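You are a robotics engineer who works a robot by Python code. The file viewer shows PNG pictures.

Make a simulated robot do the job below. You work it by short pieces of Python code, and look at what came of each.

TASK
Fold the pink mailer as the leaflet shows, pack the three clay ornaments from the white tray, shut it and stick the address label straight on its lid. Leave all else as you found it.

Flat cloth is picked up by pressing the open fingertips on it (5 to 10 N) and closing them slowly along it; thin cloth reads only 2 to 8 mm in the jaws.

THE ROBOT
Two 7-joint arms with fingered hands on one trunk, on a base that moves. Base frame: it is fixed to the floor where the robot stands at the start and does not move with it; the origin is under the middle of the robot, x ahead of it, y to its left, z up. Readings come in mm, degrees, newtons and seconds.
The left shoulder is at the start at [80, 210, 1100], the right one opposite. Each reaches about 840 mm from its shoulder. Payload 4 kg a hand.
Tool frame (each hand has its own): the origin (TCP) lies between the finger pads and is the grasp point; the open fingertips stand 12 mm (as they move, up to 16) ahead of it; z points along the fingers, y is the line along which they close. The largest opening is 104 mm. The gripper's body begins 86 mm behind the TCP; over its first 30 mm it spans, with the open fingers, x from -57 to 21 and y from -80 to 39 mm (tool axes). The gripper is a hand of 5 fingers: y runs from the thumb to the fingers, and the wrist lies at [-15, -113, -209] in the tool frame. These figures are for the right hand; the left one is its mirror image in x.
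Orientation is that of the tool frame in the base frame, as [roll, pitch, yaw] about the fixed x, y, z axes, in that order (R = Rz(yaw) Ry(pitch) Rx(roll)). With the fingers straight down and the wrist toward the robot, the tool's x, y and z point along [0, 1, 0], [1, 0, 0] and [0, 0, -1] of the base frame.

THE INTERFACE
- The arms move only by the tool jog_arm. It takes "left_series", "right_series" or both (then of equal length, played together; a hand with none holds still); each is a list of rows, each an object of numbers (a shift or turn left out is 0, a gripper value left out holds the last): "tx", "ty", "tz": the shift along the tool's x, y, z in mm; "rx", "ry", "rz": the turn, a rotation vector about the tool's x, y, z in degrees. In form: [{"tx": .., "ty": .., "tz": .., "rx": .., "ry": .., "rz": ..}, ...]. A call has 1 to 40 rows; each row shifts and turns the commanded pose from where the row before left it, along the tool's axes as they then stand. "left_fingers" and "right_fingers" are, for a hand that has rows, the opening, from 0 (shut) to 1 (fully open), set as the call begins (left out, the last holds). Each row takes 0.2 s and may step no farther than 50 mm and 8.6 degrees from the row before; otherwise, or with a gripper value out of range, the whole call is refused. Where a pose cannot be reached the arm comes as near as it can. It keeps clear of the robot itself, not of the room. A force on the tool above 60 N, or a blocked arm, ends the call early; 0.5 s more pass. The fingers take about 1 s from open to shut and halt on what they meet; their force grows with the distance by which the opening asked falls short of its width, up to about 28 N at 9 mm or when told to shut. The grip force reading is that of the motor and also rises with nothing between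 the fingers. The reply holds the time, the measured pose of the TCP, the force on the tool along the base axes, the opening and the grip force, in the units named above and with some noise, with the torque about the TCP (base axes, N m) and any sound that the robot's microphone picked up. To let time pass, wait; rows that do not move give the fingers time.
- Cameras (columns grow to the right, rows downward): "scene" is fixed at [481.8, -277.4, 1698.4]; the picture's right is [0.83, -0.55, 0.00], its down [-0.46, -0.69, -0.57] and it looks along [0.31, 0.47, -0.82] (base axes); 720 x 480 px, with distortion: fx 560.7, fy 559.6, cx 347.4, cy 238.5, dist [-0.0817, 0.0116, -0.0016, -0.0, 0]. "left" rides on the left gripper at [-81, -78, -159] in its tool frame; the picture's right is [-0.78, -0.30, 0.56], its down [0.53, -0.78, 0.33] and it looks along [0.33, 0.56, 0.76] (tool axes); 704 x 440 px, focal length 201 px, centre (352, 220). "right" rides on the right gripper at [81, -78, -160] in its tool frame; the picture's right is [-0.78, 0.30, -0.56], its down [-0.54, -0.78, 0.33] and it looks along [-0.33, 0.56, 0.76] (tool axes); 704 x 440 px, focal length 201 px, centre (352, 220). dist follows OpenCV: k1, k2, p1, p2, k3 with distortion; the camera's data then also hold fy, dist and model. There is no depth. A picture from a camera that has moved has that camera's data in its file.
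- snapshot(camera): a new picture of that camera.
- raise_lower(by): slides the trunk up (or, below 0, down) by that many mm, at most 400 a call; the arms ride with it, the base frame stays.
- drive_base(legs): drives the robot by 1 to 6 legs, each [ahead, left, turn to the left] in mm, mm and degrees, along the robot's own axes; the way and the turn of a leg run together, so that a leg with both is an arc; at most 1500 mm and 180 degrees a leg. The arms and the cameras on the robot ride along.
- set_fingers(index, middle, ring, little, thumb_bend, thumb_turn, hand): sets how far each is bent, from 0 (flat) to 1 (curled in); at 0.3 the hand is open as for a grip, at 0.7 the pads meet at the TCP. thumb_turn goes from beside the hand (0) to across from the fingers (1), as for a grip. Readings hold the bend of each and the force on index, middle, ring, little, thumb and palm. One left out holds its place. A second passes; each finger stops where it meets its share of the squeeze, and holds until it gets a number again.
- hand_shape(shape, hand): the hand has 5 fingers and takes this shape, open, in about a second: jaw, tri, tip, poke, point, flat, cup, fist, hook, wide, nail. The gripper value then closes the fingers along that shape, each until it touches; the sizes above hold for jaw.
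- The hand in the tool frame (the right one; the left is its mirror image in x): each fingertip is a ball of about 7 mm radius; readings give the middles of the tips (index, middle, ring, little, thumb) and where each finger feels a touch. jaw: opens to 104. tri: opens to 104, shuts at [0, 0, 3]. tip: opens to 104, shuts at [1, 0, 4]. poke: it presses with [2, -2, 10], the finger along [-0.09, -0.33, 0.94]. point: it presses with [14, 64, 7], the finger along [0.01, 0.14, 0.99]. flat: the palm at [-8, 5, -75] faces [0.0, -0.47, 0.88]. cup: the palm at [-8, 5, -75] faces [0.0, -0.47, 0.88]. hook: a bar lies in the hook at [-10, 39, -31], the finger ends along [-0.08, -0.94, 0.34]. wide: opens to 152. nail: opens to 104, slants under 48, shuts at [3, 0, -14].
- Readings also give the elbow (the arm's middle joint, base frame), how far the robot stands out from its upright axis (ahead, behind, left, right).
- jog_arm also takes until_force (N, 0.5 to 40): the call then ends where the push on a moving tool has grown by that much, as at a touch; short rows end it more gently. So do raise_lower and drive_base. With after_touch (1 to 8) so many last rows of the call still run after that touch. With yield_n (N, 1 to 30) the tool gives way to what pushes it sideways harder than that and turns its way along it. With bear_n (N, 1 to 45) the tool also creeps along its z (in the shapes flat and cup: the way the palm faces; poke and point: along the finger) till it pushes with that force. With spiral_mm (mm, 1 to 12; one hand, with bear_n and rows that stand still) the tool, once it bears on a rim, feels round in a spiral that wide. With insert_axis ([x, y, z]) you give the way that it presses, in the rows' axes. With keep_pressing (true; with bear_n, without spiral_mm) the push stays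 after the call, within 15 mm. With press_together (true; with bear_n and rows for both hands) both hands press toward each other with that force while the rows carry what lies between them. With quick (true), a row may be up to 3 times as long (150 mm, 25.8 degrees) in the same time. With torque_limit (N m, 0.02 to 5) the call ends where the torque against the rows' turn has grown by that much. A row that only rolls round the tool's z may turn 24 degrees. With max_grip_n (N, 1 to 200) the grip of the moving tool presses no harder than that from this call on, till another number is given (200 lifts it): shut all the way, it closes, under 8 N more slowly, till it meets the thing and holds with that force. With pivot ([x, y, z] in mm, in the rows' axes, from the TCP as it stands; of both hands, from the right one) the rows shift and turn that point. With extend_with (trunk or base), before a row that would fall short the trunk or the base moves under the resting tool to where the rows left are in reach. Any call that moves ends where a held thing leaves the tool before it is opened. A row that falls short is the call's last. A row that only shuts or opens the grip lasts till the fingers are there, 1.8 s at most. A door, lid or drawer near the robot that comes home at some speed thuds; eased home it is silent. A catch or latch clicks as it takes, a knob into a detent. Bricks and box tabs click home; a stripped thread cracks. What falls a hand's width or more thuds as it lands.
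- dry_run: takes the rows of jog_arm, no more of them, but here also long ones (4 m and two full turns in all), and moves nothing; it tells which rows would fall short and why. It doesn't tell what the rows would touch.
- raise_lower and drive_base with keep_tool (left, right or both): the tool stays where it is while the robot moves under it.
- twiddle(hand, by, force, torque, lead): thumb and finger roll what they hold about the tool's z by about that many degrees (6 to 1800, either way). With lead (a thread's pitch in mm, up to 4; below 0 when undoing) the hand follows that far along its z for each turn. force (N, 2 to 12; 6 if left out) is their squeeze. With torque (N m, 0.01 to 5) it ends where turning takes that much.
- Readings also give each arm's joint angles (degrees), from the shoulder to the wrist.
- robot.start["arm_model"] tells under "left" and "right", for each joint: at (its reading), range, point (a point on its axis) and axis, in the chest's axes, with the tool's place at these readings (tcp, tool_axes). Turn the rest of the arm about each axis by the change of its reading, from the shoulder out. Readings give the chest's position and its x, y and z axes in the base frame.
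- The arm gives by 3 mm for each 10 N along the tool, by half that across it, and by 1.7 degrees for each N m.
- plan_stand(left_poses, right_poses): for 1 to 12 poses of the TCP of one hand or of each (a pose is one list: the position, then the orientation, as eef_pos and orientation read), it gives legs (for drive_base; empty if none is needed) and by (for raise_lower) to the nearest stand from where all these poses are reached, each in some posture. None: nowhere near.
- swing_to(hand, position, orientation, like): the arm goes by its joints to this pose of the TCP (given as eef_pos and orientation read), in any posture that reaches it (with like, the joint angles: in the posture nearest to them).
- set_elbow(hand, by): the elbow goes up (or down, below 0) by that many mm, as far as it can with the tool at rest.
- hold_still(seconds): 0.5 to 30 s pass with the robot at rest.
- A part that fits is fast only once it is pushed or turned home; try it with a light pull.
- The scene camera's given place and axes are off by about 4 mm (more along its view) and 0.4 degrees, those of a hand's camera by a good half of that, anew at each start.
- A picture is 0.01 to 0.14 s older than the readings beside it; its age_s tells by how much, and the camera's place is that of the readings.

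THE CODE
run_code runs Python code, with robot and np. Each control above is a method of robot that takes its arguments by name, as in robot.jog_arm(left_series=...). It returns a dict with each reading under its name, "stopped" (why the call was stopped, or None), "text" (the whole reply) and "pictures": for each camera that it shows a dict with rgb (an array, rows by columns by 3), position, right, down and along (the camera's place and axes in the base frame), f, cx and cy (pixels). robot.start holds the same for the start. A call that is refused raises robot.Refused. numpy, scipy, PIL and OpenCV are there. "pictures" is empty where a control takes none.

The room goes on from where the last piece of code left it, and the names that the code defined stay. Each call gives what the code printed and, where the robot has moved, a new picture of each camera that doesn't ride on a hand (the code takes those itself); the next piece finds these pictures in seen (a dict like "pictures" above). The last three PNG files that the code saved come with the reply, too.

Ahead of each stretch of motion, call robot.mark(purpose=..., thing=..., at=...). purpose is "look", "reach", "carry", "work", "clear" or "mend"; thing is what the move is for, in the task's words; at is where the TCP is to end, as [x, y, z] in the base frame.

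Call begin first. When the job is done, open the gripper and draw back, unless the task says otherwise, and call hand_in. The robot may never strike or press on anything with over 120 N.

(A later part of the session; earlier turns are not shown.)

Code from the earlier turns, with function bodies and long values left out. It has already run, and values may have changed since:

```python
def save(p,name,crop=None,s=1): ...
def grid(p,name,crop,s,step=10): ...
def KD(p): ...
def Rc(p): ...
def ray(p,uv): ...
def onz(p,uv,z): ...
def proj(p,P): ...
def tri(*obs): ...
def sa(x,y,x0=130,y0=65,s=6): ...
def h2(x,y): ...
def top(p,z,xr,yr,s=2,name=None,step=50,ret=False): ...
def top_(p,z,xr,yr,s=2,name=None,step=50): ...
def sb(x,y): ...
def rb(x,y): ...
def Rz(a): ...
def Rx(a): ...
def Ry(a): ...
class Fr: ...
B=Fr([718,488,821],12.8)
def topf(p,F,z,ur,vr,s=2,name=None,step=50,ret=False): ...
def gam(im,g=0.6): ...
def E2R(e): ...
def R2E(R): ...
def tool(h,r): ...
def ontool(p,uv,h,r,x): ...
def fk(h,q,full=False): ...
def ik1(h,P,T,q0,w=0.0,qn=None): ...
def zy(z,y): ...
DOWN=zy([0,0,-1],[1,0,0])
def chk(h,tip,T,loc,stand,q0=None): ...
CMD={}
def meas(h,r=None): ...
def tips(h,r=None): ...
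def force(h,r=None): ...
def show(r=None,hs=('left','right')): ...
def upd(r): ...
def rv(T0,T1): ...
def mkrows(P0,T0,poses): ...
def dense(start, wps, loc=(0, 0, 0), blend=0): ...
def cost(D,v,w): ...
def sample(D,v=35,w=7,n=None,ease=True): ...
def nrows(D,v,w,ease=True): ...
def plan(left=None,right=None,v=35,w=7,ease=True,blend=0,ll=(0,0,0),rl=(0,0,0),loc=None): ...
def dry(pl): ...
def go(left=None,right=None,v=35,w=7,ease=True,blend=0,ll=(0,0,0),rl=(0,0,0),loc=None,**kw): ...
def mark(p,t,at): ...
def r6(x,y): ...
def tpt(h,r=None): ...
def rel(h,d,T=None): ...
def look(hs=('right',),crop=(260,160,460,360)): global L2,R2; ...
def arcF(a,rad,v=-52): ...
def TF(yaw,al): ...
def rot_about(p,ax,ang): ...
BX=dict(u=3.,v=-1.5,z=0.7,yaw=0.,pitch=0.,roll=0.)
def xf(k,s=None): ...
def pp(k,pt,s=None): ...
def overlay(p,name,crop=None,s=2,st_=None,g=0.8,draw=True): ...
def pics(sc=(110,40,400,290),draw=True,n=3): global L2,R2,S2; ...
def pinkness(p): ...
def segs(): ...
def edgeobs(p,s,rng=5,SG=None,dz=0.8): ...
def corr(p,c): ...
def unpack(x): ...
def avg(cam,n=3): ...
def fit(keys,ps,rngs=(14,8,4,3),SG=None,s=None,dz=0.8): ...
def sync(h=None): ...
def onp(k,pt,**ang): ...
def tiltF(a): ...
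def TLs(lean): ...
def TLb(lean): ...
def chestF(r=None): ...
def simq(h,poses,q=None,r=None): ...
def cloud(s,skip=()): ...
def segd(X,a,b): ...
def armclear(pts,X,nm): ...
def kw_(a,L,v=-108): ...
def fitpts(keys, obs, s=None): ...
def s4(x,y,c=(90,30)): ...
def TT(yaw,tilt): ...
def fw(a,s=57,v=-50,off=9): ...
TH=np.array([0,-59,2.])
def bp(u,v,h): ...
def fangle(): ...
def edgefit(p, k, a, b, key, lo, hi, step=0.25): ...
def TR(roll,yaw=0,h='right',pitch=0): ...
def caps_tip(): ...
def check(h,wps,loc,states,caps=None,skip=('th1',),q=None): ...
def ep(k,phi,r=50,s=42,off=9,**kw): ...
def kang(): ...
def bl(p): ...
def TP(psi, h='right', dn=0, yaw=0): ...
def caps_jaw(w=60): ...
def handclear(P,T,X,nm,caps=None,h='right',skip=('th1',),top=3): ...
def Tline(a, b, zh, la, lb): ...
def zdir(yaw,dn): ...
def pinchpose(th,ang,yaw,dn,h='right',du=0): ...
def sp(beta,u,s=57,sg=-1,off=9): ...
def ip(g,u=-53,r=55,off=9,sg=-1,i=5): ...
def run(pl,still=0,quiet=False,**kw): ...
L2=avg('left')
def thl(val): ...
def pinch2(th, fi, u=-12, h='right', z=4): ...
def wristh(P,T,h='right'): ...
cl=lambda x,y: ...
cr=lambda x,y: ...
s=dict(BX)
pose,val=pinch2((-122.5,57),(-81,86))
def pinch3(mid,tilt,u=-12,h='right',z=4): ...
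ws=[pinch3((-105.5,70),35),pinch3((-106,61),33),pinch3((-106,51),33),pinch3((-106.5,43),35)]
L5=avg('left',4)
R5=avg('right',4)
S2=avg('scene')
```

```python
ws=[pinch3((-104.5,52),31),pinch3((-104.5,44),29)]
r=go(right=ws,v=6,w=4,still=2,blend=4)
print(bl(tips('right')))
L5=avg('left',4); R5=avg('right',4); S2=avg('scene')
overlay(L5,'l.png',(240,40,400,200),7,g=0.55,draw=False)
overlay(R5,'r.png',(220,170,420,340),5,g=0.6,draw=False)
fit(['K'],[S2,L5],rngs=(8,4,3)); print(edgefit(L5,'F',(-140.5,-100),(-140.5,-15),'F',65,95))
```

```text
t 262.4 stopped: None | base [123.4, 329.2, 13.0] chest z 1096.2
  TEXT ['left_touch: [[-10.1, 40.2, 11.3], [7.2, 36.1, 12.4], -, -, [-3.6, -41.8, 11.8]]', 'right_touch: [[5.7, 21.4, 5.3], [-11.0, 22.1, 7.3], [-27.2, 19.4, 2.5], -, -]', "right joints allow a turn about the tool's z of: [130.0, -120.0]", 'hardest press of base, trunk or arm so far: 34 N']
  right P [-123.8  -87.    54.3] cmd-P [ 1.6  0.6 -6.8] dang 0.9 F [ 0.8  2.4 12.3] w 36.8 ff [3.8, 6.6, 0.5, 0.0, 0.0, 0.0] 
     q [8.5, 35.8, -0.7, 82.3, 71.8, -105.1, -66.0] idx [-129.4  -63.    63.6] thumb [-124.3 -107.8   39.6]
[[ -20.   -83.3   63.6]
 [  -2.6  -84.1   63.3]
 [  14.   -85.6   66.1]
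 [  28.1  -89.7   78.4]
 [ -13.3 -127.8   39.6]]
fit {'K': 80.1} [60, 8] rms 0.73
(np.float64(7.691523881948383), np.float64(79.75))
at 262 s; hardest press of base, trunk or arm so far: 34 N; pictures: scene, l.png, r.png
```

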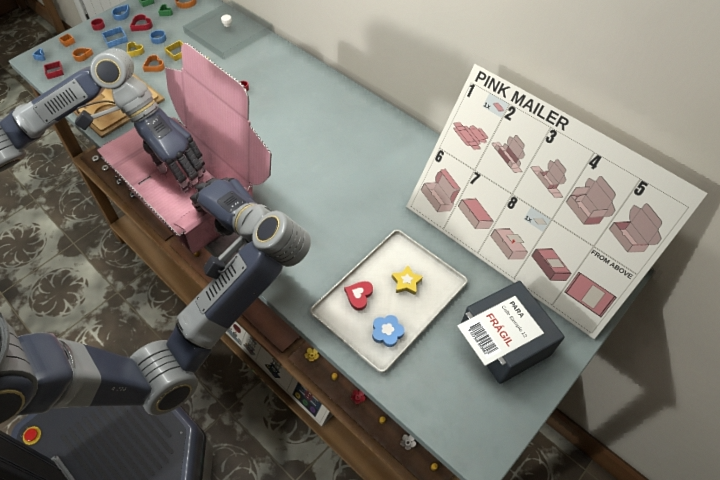

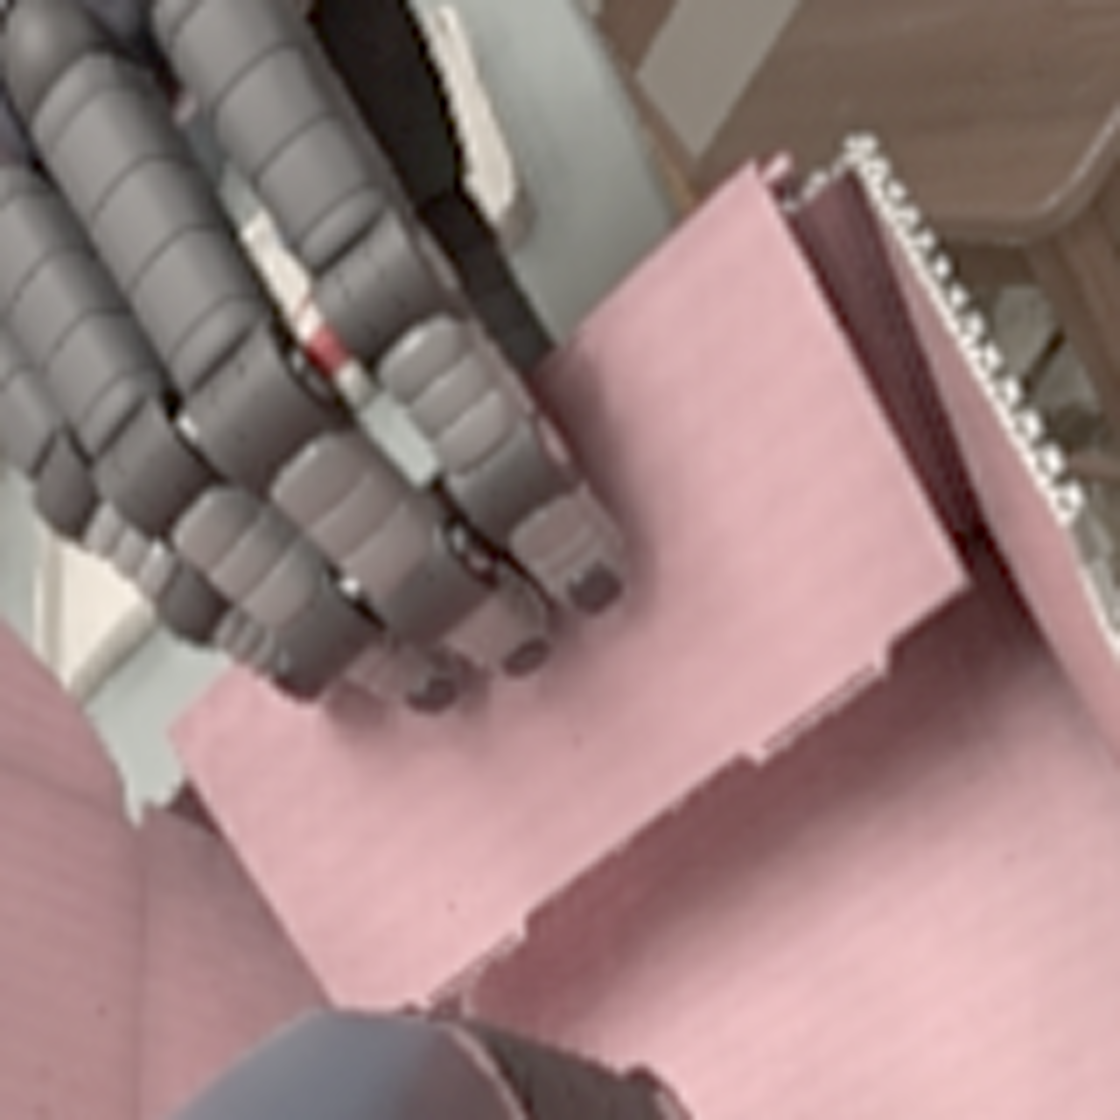

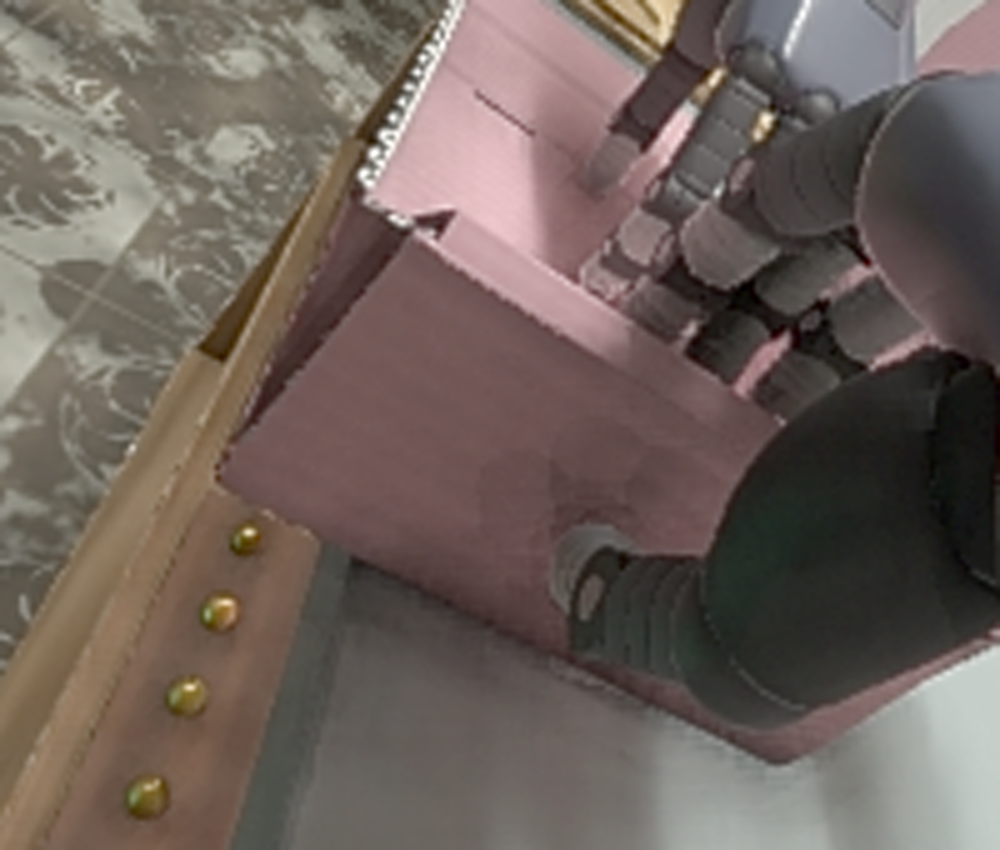

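```python
obs=[(L5,cl(968,582),'iR',(-66,-256,-1)),(L5,cl(755,163),'iR',(-69,-189.5,-1)),(L5,cl(168,735),'iR',(69,-189.5,-1)),(L5,cl(787,160),'oR',(-73,-183,0)),
     (R5,cr(412,237),'oR',(-73,-183,-1)),(R5,cr(456,209),'iR',(-69,-189.5,-1)),(R5,cr(218,482),'oR',(-73,-113,-1)),(R5,cr(780,765),'oR',(73,-113,-1))]
fitpts(['oR','rR','iR','u','v'],obs)
print(bl(pp('iR',np.array([(0,-189.5),(0,-256)]))), bl(pp('oR',np.array([(0,-183.)]))))
R5=avg('right',8)
overlay(R5,'r.png',(280,195,335,240),20,g=0.6,draw=False)
overlay(L5,'l.png',(250,120,300,170),18,g=0.6,draw=False)
overlay(S2,'s.png',(165,200,225,260),16,g=0.6,draw=False)
```

```text
fitpts {'oR': 87.7, 'rR': 67.5, 'iR': 61.7, 'u': -106.8, 'v': 19.4} res [-0.1  0.1 -0.   0.5 -1.   0.1 -0.9 -1.6  0.5 -0.6  0.   0.2 -0.9 -0.7  0.4 -0. ]
[[  -0.  -109.9   73.6]
 [  -0.   -56.7   33.7]] [[  -0.  -115.8   70.8]]
at 262 s; hardest press of base, trunk or arm so far: 34 N; pictures: r.png, l.png, s.png
```

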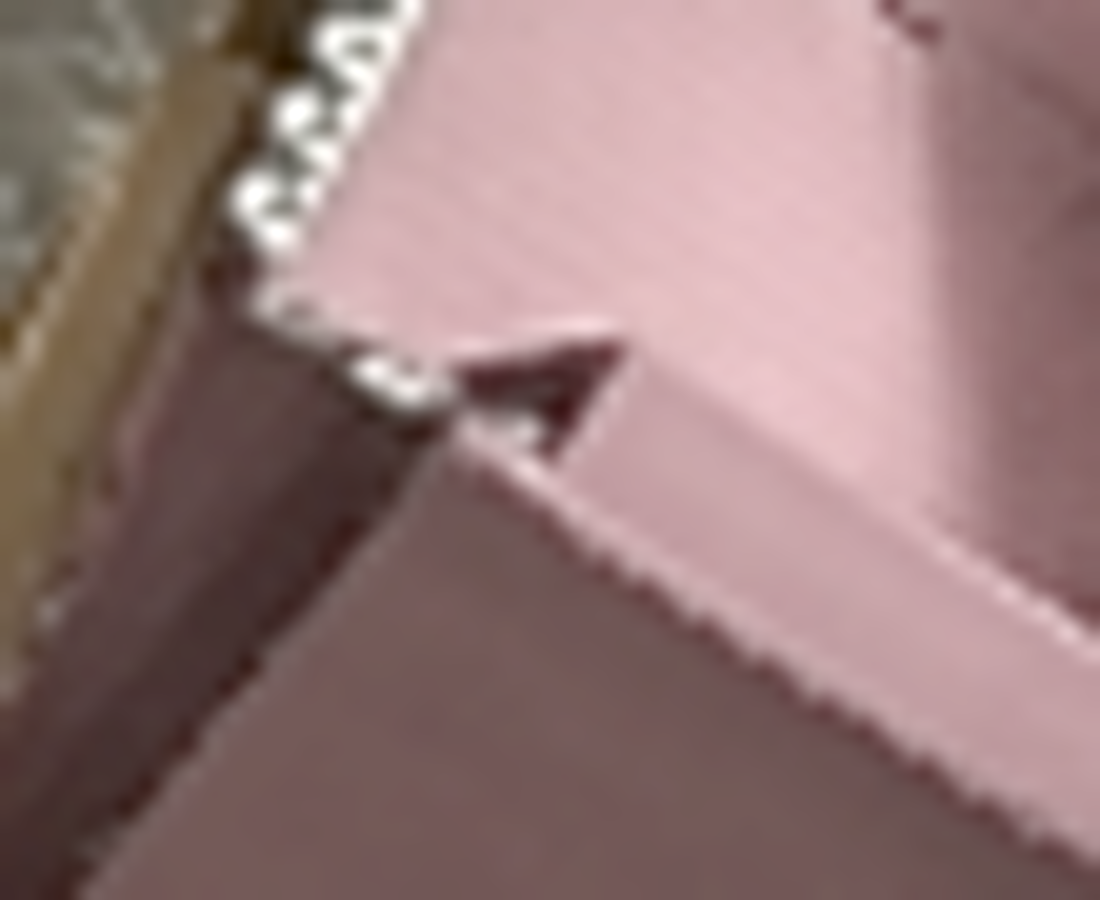

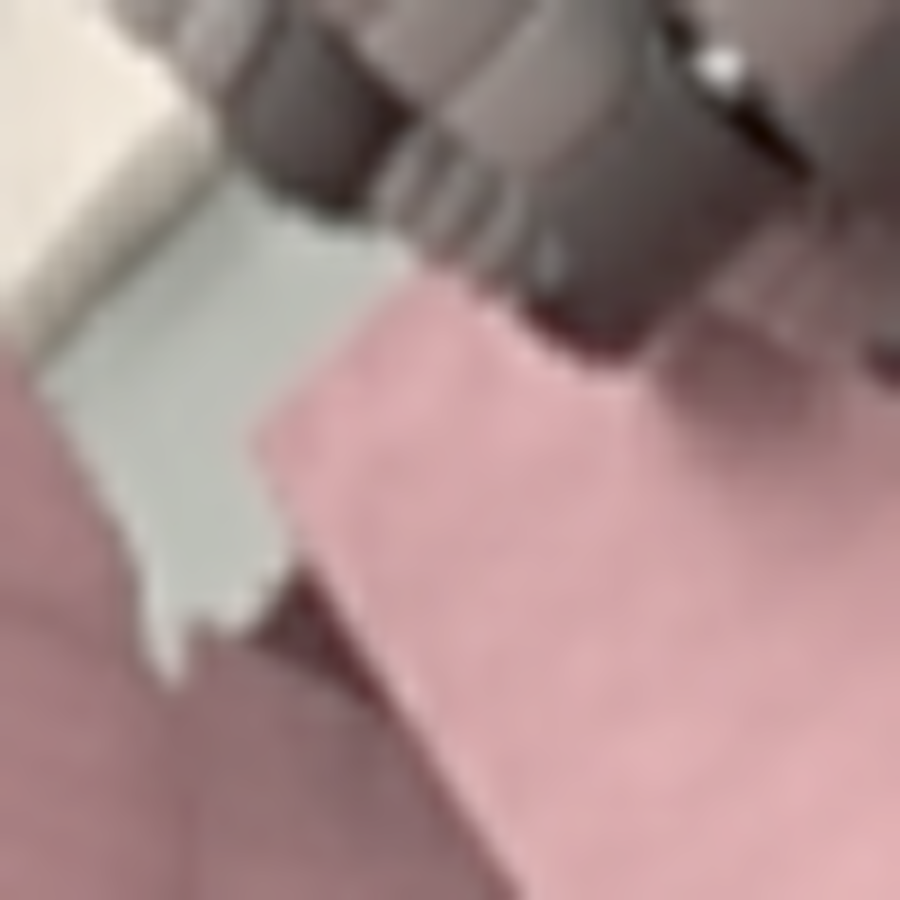

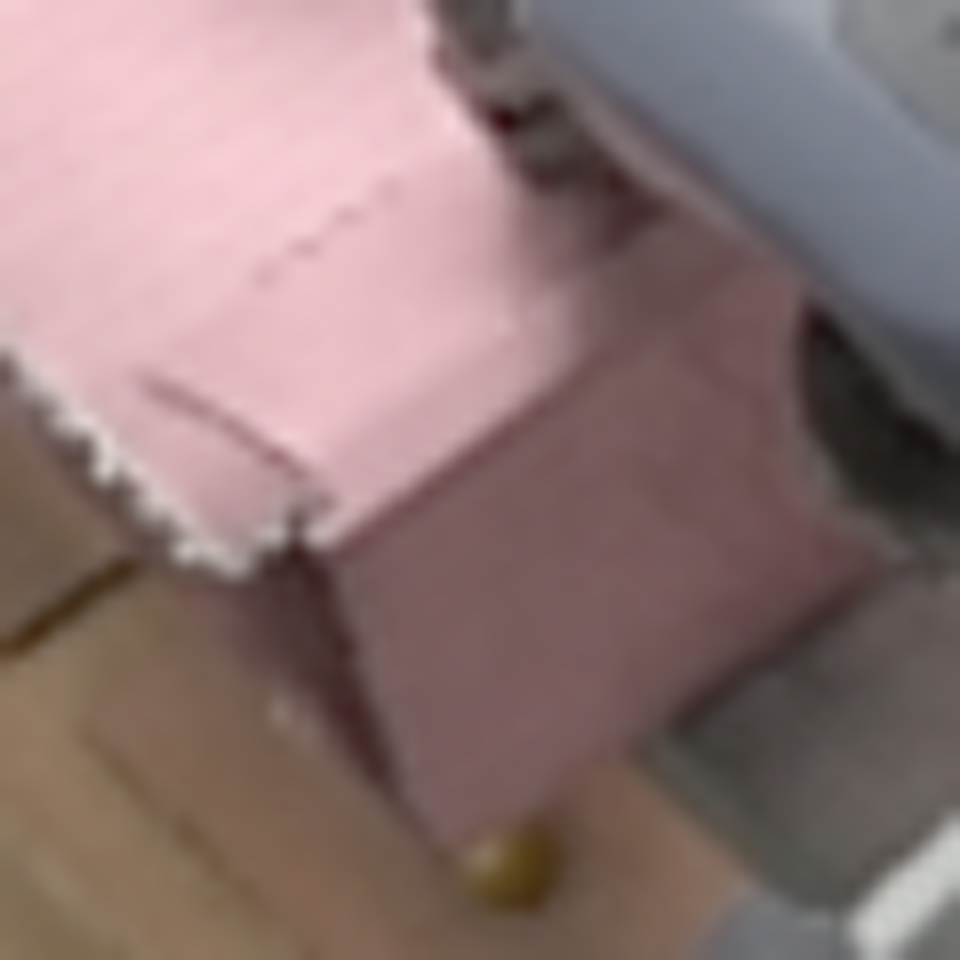

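```python
ws=[pinch3((-101,46),27),pinch3((-100.5,40),22)]
r=go(right=ws,v=4,w=3,still=2,blend=2)
print(bl(tips('right')))
L5=avg('left',4); R5=avg('right',4); S2=avg('scene')
overlay(L5,'l.png',(240,40,400,200),7,g=0.55,draw=False)
overlay(R5,'r.png',(220,170,420,340),5,g=0.6,draw=False)
fit(['K'],[S2,L5],rngs=(8,4,3)); print(edgefit(L5,'F',(-140.5,-100),(-140.5,-15),'F',65,95))
```

```text
t 263.9 stopped: None | base [123.4, 329.2, 13.0] chest z 1096.2
  TEXT ['left_touch: [[-9.9, 39.8, 12.1], [7.2, 36.9, 12.2], -, -, [-3.7, -42.0, 12.0]]', 'right_touch: [[6.0, 19.8, 6.4], [-12.2, 22.1, 9.2], -, -, -]', "right joints allow a turn about the tool's z of: [130.0, -130.0]", 'hardest press of base, trunk or arm so far: 34 N']
  right P [-122.8  -81.4   51. ] cmd-P [ 0.5 -0.7 -7.3] dang 0.8 F [-0.3  1.6 13.9] w 36.2 ff [5.1, 6.9, 0.0, 0.1, 0.0, 0.0] 
     q [7.5, 38.0, -3.7, 83.6, 66.5, -105.8, -63.0] idx [-128.7  -57.5   56.8] thumb [-123.3 -103.8   39. ]
[[ -19.2  -77.6   56.8]
 [  -1.9  -77.1   58.4]
 [  15.   -78.5   60.1]
 [  29.1  -81.    72.8]
 [ -12.2 -123.7   39. ]]
fit {'K': 80.1} [61, 9] rms 0.84
(np.float64(7.699559229581177), np.float64(80.0))
at 264 s; hardest press of base, trunk or arm so far: 34 N; pictures: scene, l.png, r.png
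```

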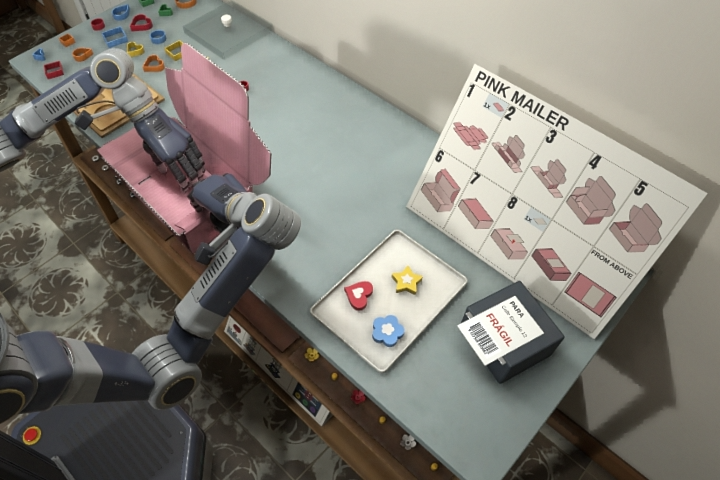

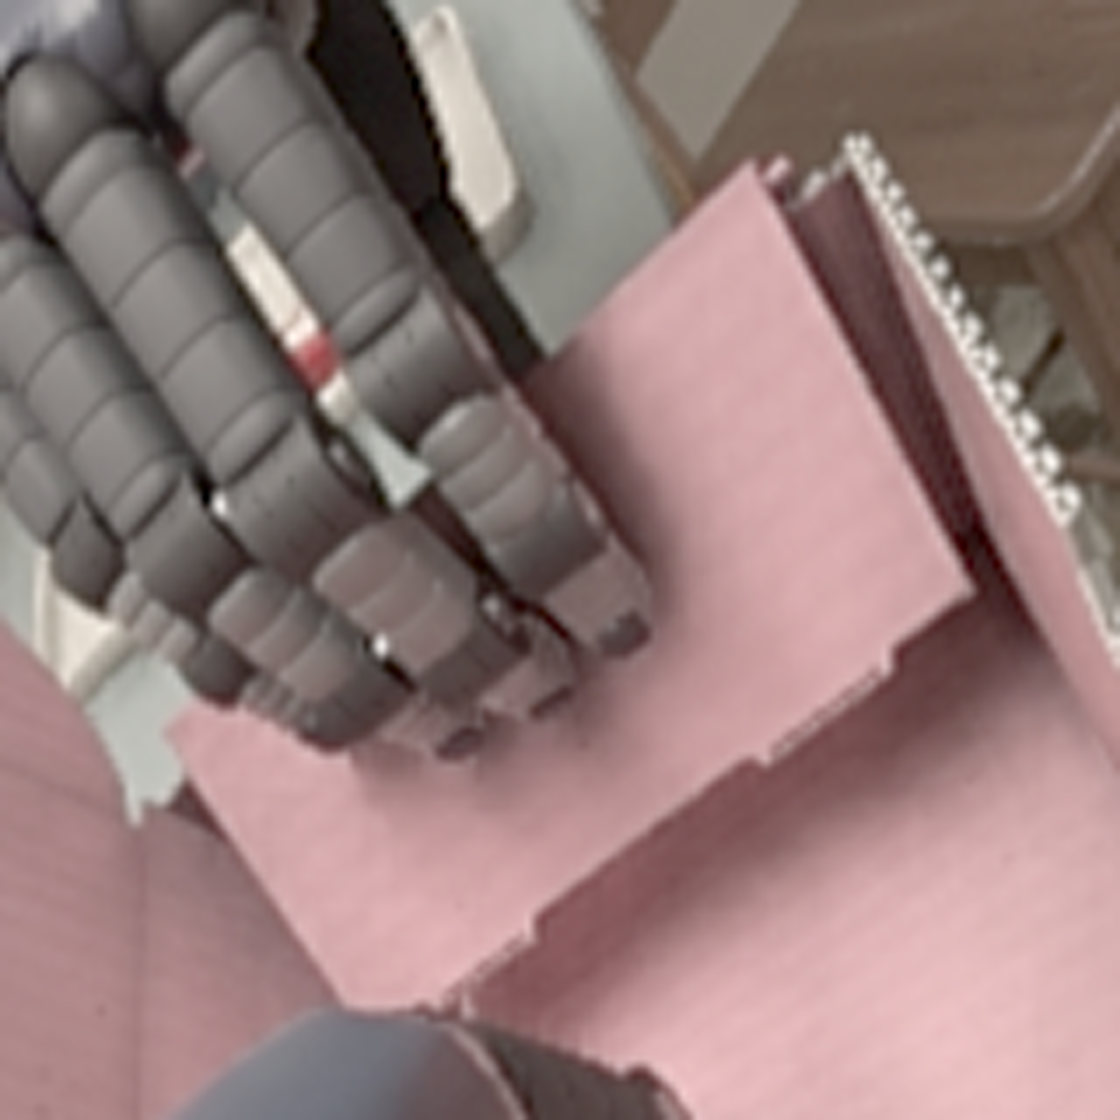

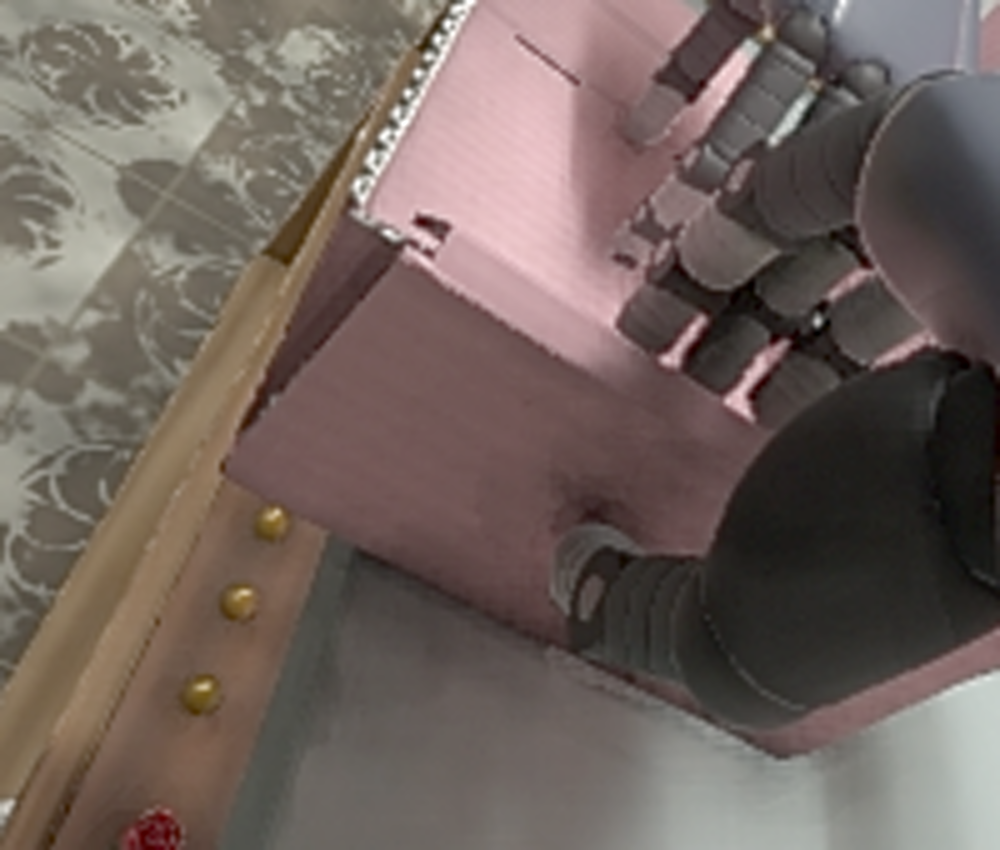

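```python
R5=avg('right',10); L5=avg('left',10); S2=avg('scene',10)
cR=(280,198,335,243); cL=(335,52,365,82); cS=(175,218,205,248)
overlay(R5,'r.png',cR,20,g=0.7,draw=False); overlay(L5,'l.png',cL,30,g=0.7,draw=False); overlay(S2,'s.png',cS,30,g=0.7,draw=False)
for a in (30,45,60,75,90):
    s=dict(BX); s.update(rR=a,iR=129-a)
    o=[]
    for p,c,k in ((R5,cR,20),(L5,cL,30),(S2,cS,30)):
        X=np.array([pp('oR',np.array((-73,-183,0.)),s),pp('rR',np.array((-69,-183,-1.)),s),pp('rR',np.array((-69,-189.5,-1.)),s),pp('iR',np.array((-69,-189.5,-1.)),s)])
        o.append(((proj(p,B.w(X))-c[:2]+0.5)*k).round(0).astype(int).tolist())
    print(a,o)
```

```text
30 [[[415, 419], [506, 483], [605, 344], [618, 317]], [[493, 286], [389, 350], [309, 232], [312, 241]], [[313, 445], [375, 411], [323, 325], [307, 307]]]
45 [[[415, 419], [509, 477], [603, 334], [613, 312]], [[493, 286], [386, 346], [332, 272], [337, 285]], [[313, 445], [372, 407], [311, 317], [297, 303]]]
60 [[[415, 419], [513, 471], [595, 333], [601, 317]], [[493, 286], [384, 344], [359, 319], [366, 335]], [[313, 445], [370, 404], [303, 316], [292, 305]]]
75 [[[415, 419], [516, 466], [581, 342], [584, 331]], [[493, 286], [384, 344], [389, 370], [397, 385]], [[313, 445], [367, 400], [299, 321], [291, 313]]]
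90 [[[415, 419], [518, 461], [562, 359], [563, 353]], [[493, 286], [385, 346], [419, 420], [426, 434]], [[313, 445], [364, 397], [300, 331], [295, 327]]]
at 264 s; hardest press of base, trunk or arm so far: 34 N; pictures: r.png, l.png, s.png
```

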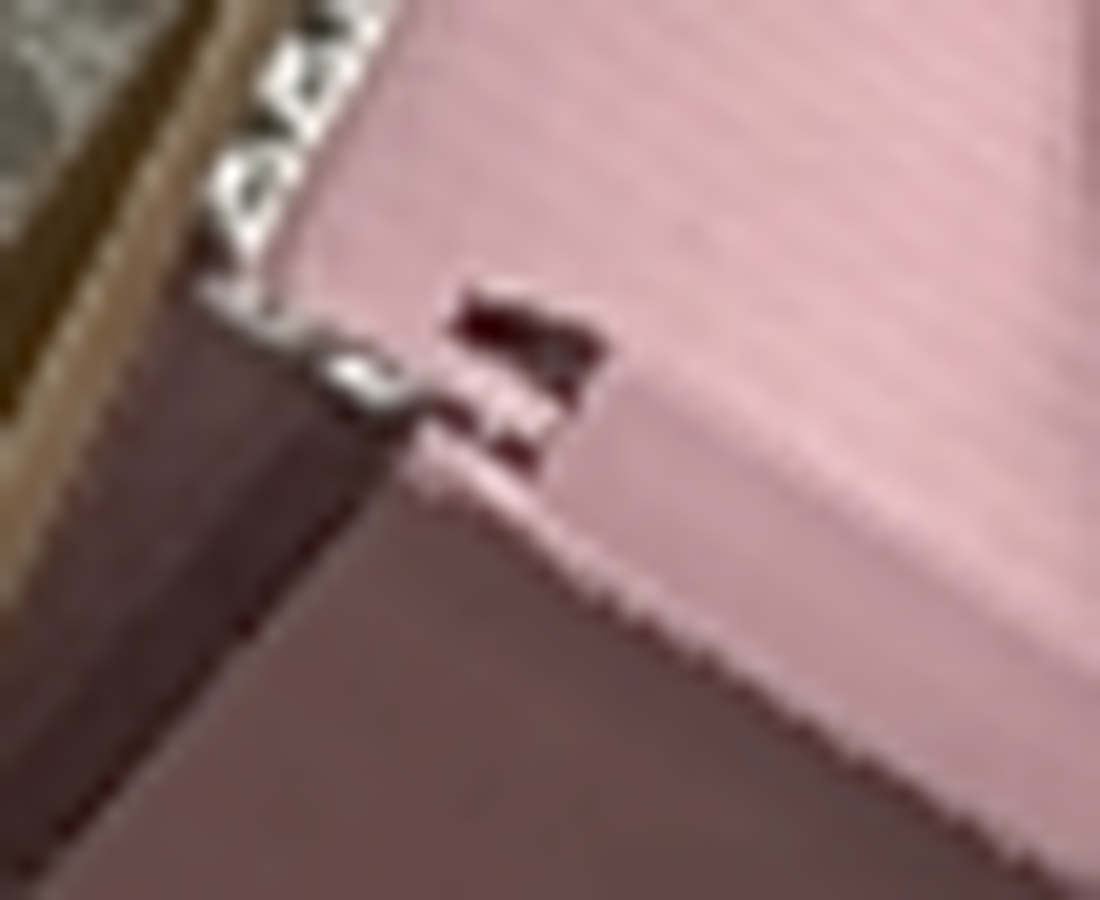

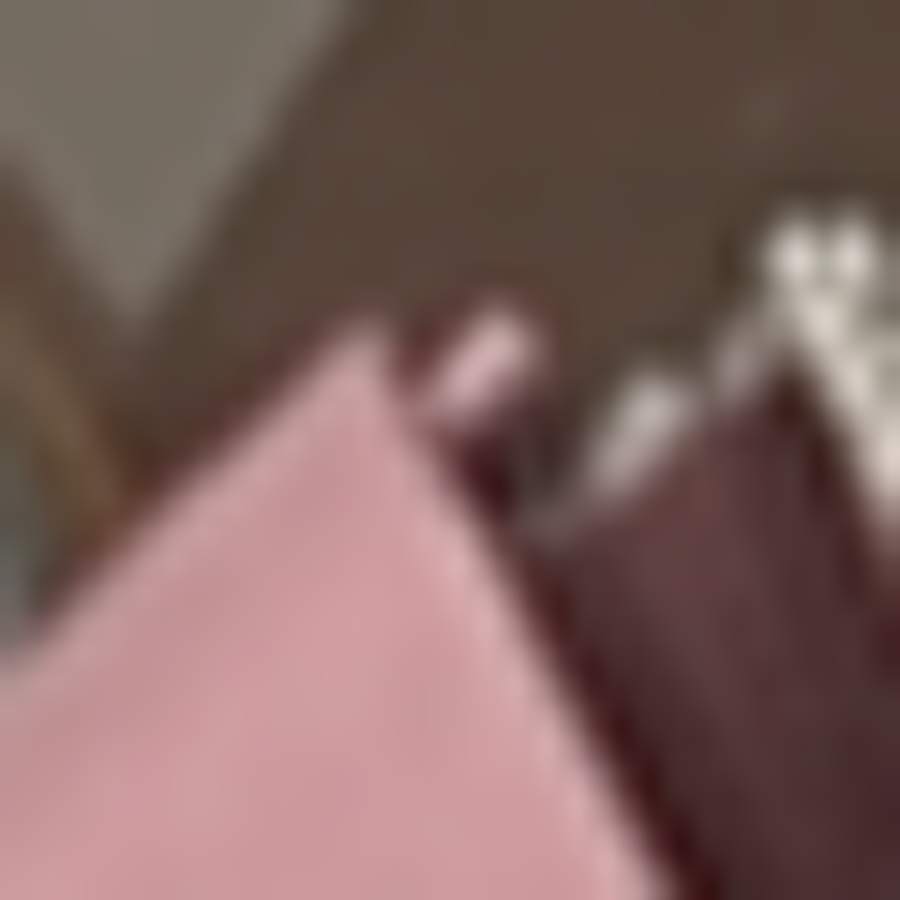

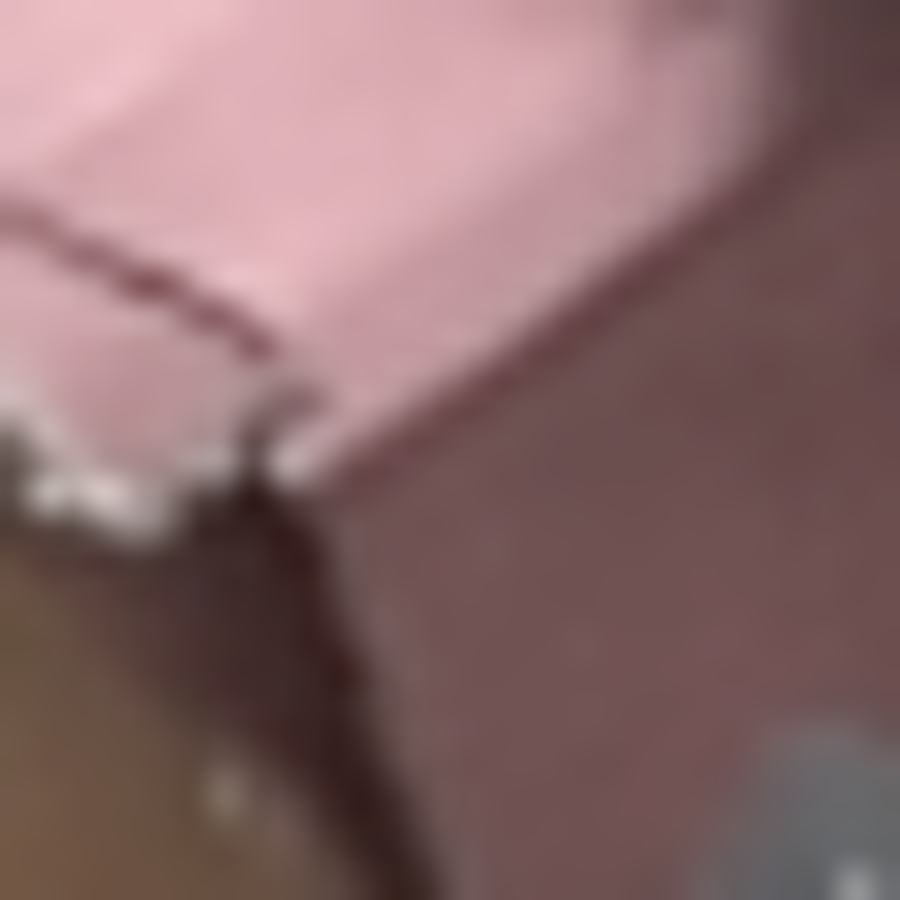

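```python
BX.update(rR=50,iR=79,oR=87.7,eKR=92,eFR=92,K=80.1,F=80)
OBS=[('mould',(-160,298,0),(35,480,32)),('tray',(-112,-550,0),(122,-368,16)),('disp',(20,-665,0),(135,-535,75)),('cutters',(30,270,0),(330,600,27)),('leaflet',(165,-730,0),(330,-308,265))]
def obsd(S):
    S=np.atleast_2d(S); o=[]
    du=np.maximum(-154.3-S[:,0],0); dz=S[:,2]; o.append((np.where(du>0,np.hypot(du,np.maximum(dz,0)),dz).min(),'tab'))
    for n,lo,hi in OBS: o.append((np.linalg.norm(np.maximum(np.maximum(np.array(lo)-S,S-np.array(hi)),0),axis=1).min(),n))
    return min(o)
def handclear(P,T,X,nm,caps=None,h='right',skip=('th1',),top=3):
    caps=caps or caps_tip(); o=[]; M=np.array([1 if h=='right' else -1,1,1.])
    for n,a,b,rad in caps:
        A=P+T@(np.array(a)*M); Bb=P+T@(np.array(b)*M)
        d=segd(X,A,Bb)-rad; i=d.argmin()
        if n not in skip: o.append((d[i],n,nm[i]))
        d,k=obsd(np.linspace(A,Bb,6)); o.append((d-rad,n,k))
    o.sort(); return ' '.join('%s-%s %d'%(n,k,d) for d,n,k in o[:top])
def armclear(pts,X,nm):
    o=[]
    for n,a,b,rad in (('up',pts[1],pts[3],50),('elb',pts[3],pts[3],58),('fore',pts[4],pts[5],48),('wr',pts[5],pts[6],50),('wh',pts[5],pts[5],65)):
        d=segd(X,a,b)-rad; i=d.argmin(); o.append((d[i],n,nm[i])); d,k=obsd(np.linspace(a,b,8)); o.append((d-rad,n,k))
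    o.sort(); return ', '.join('%s-%s %d'%(n,k,d) for d,n,k in o[:2])
L5=avg('left',4); S2=avg('scene',4)
overlay(S2,'s.png',(70,40,260,220),6,g=0.8); overlay(L5,'l.png')
TLe=lambda ro,y=0: TR(ro,y,'left')
TW=np.array([0,-39,4.])
w1=[(bl_:=CMD['left'][0]+CMD['left'][1]@TW+[0,3,32],CMD['left'][1]),(bp(-8,135,85),Rz(BX['yaw']-62)@DOWN),(bp(-15,205,100),TLe(35,-15))]
q=check('left',w1,TW,[{}]*3,caps_jaw(39),skip=())
w2=[(bp(70,208,70),TLe(52)),(bp(118,195,45),TLe(55)),(ep('eKL',-24,r=50,s=38),TLe(55))]
EP=[(0,55,-2,82),(25,55,-7,82),(50,52,-15,82),(75,48,-25,82),(95,45,-32,82),(115,42,-38,81),(132,40,-42,80),(150,40,-46,79)]
w3=[(ep('eKL',f,r=51,s=36,K=k),TLe(ro,y)) for f,ro,y,k in EP]
q=check('left',w2+w3,TH,[dict(eKL=-10)]*3+[dict(eKL=f,K=k) for f,ro,y,k in EP],q=q)
```

```text
[-101.  122.   30.] [ 31.  59. -53.  78.  79. -92. -52.] e0 | ix1-floor 17 mi1-floor 17 th1-floor 18 | wr-wL 39, wh-wL 49
[-110.  155.   85.] [ 38.  62. -49.  88.  74. -92. -30.] e0 | li2-lid 15 li1-lid 15 li3-lid 17 | wr-wL 79, wh-wL 119
[-115.  225.  100.] [ 55.  45. -39. 101.  54. -86.  33.] e0 | li1-mould 50 ri1-mould 54 ix1-eKL 59 | wr-mould 138, wr-eFL 156
[-30. 225.  70.] [ 42.  57. -38.  56.  84. -72.   4.] e0 | cur-mould 30 cur2-mould 40 kn-mould 50 | wr-mould 71, fore-mould 82
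[ 18. 210.  45.] [ 33.  62. -34.  37.  89. -68.  -6.] e0 | cur-cutters 3 cur2-cutters 16 kn-cutters 20 | wr-mould 39, wh-mould 56
[  5. 168.  33.] [ 33.  55. -37.  48.  85. -64.   0.] e0 | th2-eKL 6 kn-cutters 9 b2-cutters 13 | wr-mould 28, wh-mould 45
[-16. 177.  35.] [ 38.  51. -38.  56.  83. -64.   4.] e0 | th2-eKL -1 kn-cutters 11 cur-cutters 13 | wr-mould 30, wh-mould 47
[-38. 177.  38.] [ 44.  46. -40.  69.  77. -63.  13.] e0 | th2-eKL 4 cur-cutters 8 kn-mould 12 | wr-mould 33, wh-mould 50
[-58. 167.  41.] [ 49.  39. -44.  83.  63. -61.  27.] e0 | th2-eKL 9 kn-mould 20 b2-mould 23 | wr-mould 43, wh-mould 62
[-72. 150.  43.] [ 50.  34. -48.  96.  43. -62.  45.] e0 | th2-eKL 12 th3-eKL 30 kn-mould 33 | wr-mould 60, wr-eFL 65
[-77. 133.  44.] [ 48.  31. -49. 102.  29. -65.  58.] e0 | th2-eKL 14 th3-eKL 31 ix1-tab 35 | wr-eFL 52, wh-eFL 74
[-76. 115.  44.] [ 43.  32. -51. 105.  17. -70.  69.] e0 | th2-eKL 16 kn-wL 28 ix2-wL 29 | wr-eFL 45, wh-eFL 69
[-69. 101.  44.] [ 38.  33. -51. 105.  10. -75.  76.] e0 | th2-eKL 16 ix2-wL 18 kn-wL 19 | wr-eFL 45, wh-eFL 69
[-59.  88.  43.] [ 34.  34. -51. 103.   5. -76.  83.] e0 | ix2-wL 10 kn-wL 11 th2-eKL 16 | wr-eFL 45, wh-F 63
at 264 s; hardest press of base, trunk or arm so far: 34 N; pictures: s.png, l.png
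```

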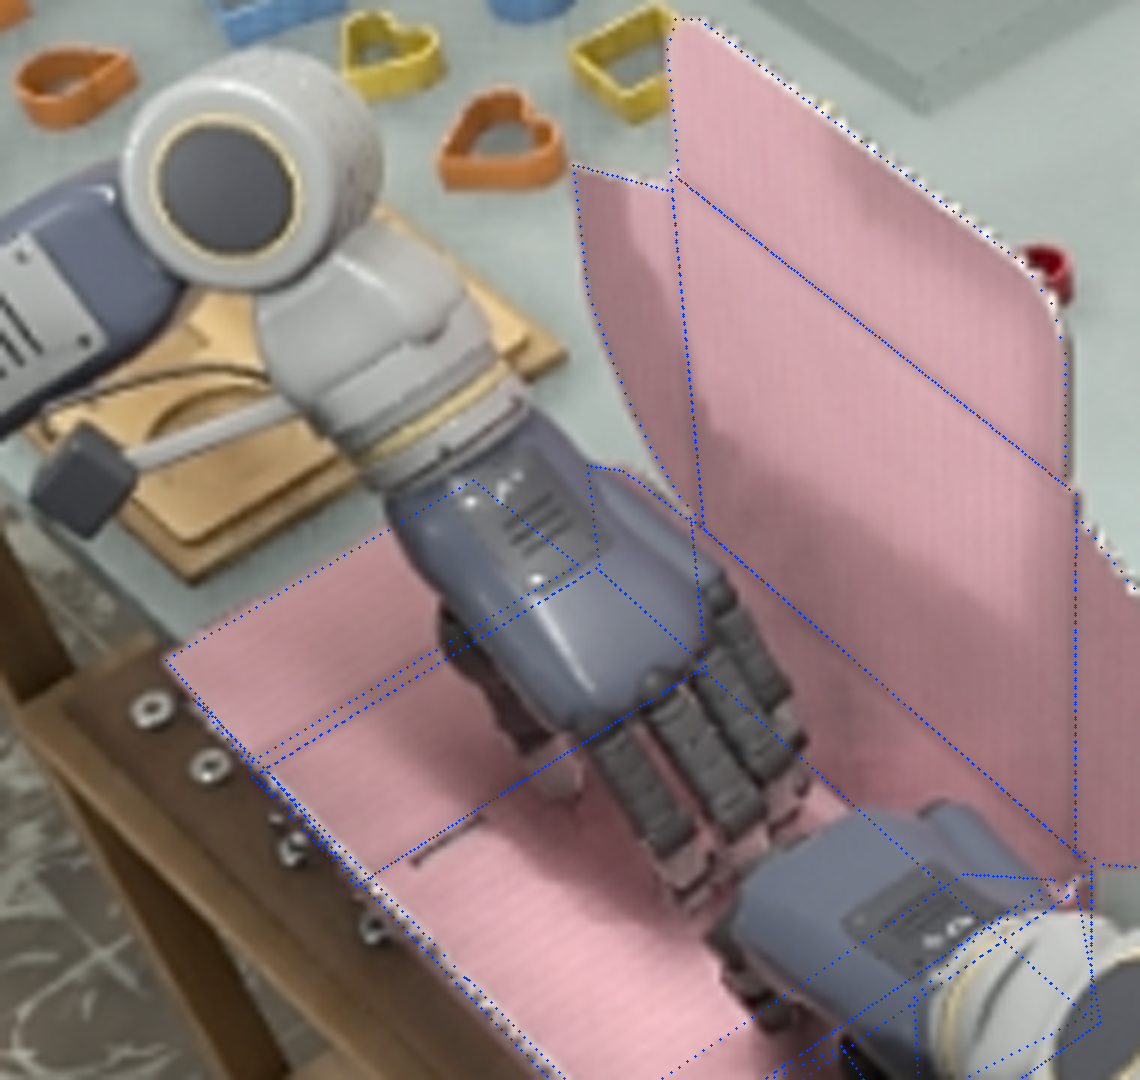

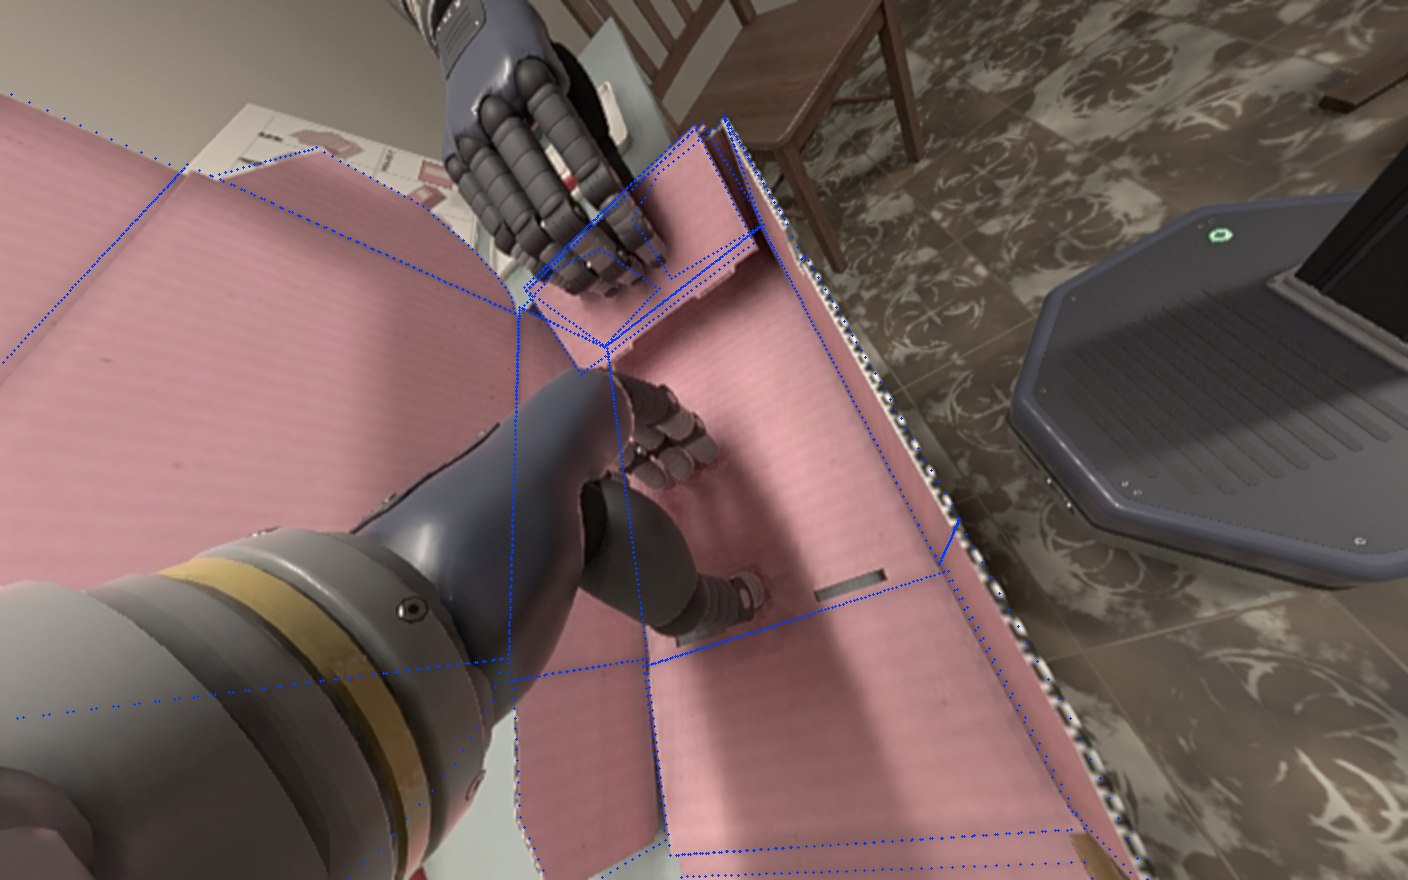

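```python
def sc2b(px,h): return B.l(onz(S2,np.array(px,float),821+h)).round(0)
for n,(x,y),h in (('drop',(500,165),10),('drop r',(553,112),20),('heart',(335,145),10),('red',(690,230),10),('mould back r',(378,275),8),('mould top back r',(352,265),28),('mould back l',(215,148),8),('oval',(125,150),10)):
    print(n,sc2b(sa(x,y,70,30,4),h))
print('mould front r',sc2b(sa(192,582,70,40,6),5),sc2b(sa(195,540,70,40,6),28))
```

```text
drop [140. 323.  10.]
drop r [186. 328.  20.]
heart [ 82. 414.  10.]
red [180. 193.  10.]
mould back r [ 31. 298.   8.]
mould top back r [ 16. 293.  28.]
mould back l [ 31. 470.   8.]
oval [-10. 508.  10.]
mould front r [-137.  301.    5.] [-132.  293.   28.]
at 264 s; hardest press of base, trunk or arm so far: 34 N; pictures: none, as the robot has not moved
```

```python
OBS=[('mould',(-140,292,0),(35,480,30)),('tray',(-112,-556,0),(126,-368,16)),('disp',(20,-665,0),(135,-535,75)),('cutters',(55,295,0),(330,600,27)),('red',(160,175,0),(200,215,27)),('leaflet',(165,-730,0),(330,-308,265))]
w2=[(bp(70,205,72),TLe(48)),(bp(116,192,48),TLe(50)),(ep('eKL',-24,r=50,s=42),TLe(50))]
mark('reach','pink mailer: back left ear',w2[-1][0]-w2[-1][1]@TH)
pl=plan(left=w1,ll=TW,v=30,blend=12); pl['right']=[CMD['right']]*len(pl['left'])
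r=run(pl,left_fingers=0.44,right_fingers=0.295)
r=upd(robot.hand_shape(shape='tip',hand='left'))
r=go(left=w2,ll=TH,v=26,blend=12)
S2=avg('scene');L2=avg('left');R2=avg('right')
fit(['u','v','yaw','K'],[S2,L2],rngs=(8,4,3))
pics(sc=(70,20,360,340)); show(r,['right'])
```

```text
t 268.7 stopped: None | base [123.4, 329.2, 13.0] chest z 1096.6
  TEXT ['right_touch: [[6.0, 20.4, 6.3], [-11.9, 20.9, 6.5], [-28.3, 19.1, 3.6], -, [-0.8, -16.9, 3.5]]', "left joints allow a turn about the tool's z of: [140.0, -170.0]", "right joints allow a turn about the tool's z of: [130.0, -130.0]", 'hardest press of base, trunk or arm so far: 34 N']
  left P [-77.5 235.7 113.3] cmd-P [  0.4   0.  -10. ] dang 0.8 F [-0.6 -0.2  1.1] w 66.5 ff [0.1, 0.0, 0.1, 0.0, 0.1, 0.1] 
     q [54.5, 45.4, -38.0, 102.2, 54.1, -86.7, 33.9] idx [-36.8 238.4 113.4] thumb [-116.4  224.4  110.7]
  right P [-124.1  -81.8   50.3] cmd-P [ 1.8 -0.3 -6.6] dang 0.6 F [ 0.   0.6 12.3] w 35.3 ff [5.9, 3.6, 1.6, 0.0, 2.4, 0.0] 
     q [7.5, 37.9, -3.8, 83.5, 66.3, -105.8, -63.1] idx [-129.1  -57.7   56.4] thumb [-124.4 -101.    40. ]
t 272.0 stopped: None | base [123.4, 329.2, 13.0] chest z 1096.2
  TEXT ['right_touch: [[6.9, 21.4, 6.3], [-12.4, 20.8, 7.1], [-27.9, 19.9, 3.1], -, [-0.2, -15.4, 3.2]]', "left joints allow a turn about the tool's z of: [50.0, -90.0]", 'hardest press of base, trunk or arm so far: 34 N']
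  left P [ 64.4 165.2  50.9] cmd-P [ -0.1   1.8 -12.2] dang 0.5 F [-0.4  0.3 -0.3] w 98.3 ff [0.0, 0.1, 0.0, 0.0, 0.0, 0.0] 
     q [31.2, 55.4, -31.8, 53.0, 75.0, -66.7, 4.7] idx [122.1 161.   49.4] thumb [  4.4 167.3  50.3]
fit {'u': -107.7, 'v': 19.8, 'yaw': -2.0, 'K': 79.9} [72, 15] rms 0.68
t 272.0 stopped: None | base [123.4, 329.2, 13.0] chest z 1096.2
  TEXT ['right_touch: [[6.9, 21.4, 6.3], [-12.4, 20.8, 7.1], [-27.9, 19.9, 3.1], -, [-0.2, -15.4, 3.2]]', "left joints allow a turn about the tool's z of: [50.0, -90.0]", 'hardest press of base, trunk or arm so far: 34 N']
  right P [-124.3  -81.9   50. ] cmd-P [ 2.  -0.3 -6.3] dang 0.6 F [-0.4  0.8 10.7] w 35.4 ff [5.8, 3.1, 1.6, 0.0, 2.3, 0.1] 
     q [7.5, 37.9, -3.8, 83.6, 66.3, -105.9, -63.0] idx [-129.2  -57.7   56.1] thumb [-124.6 -101.1   39.7]
at 272 s; hardest press of base, trunk or arm so far: 34 N; pictures: scene, s.png, l.png, r.png
```

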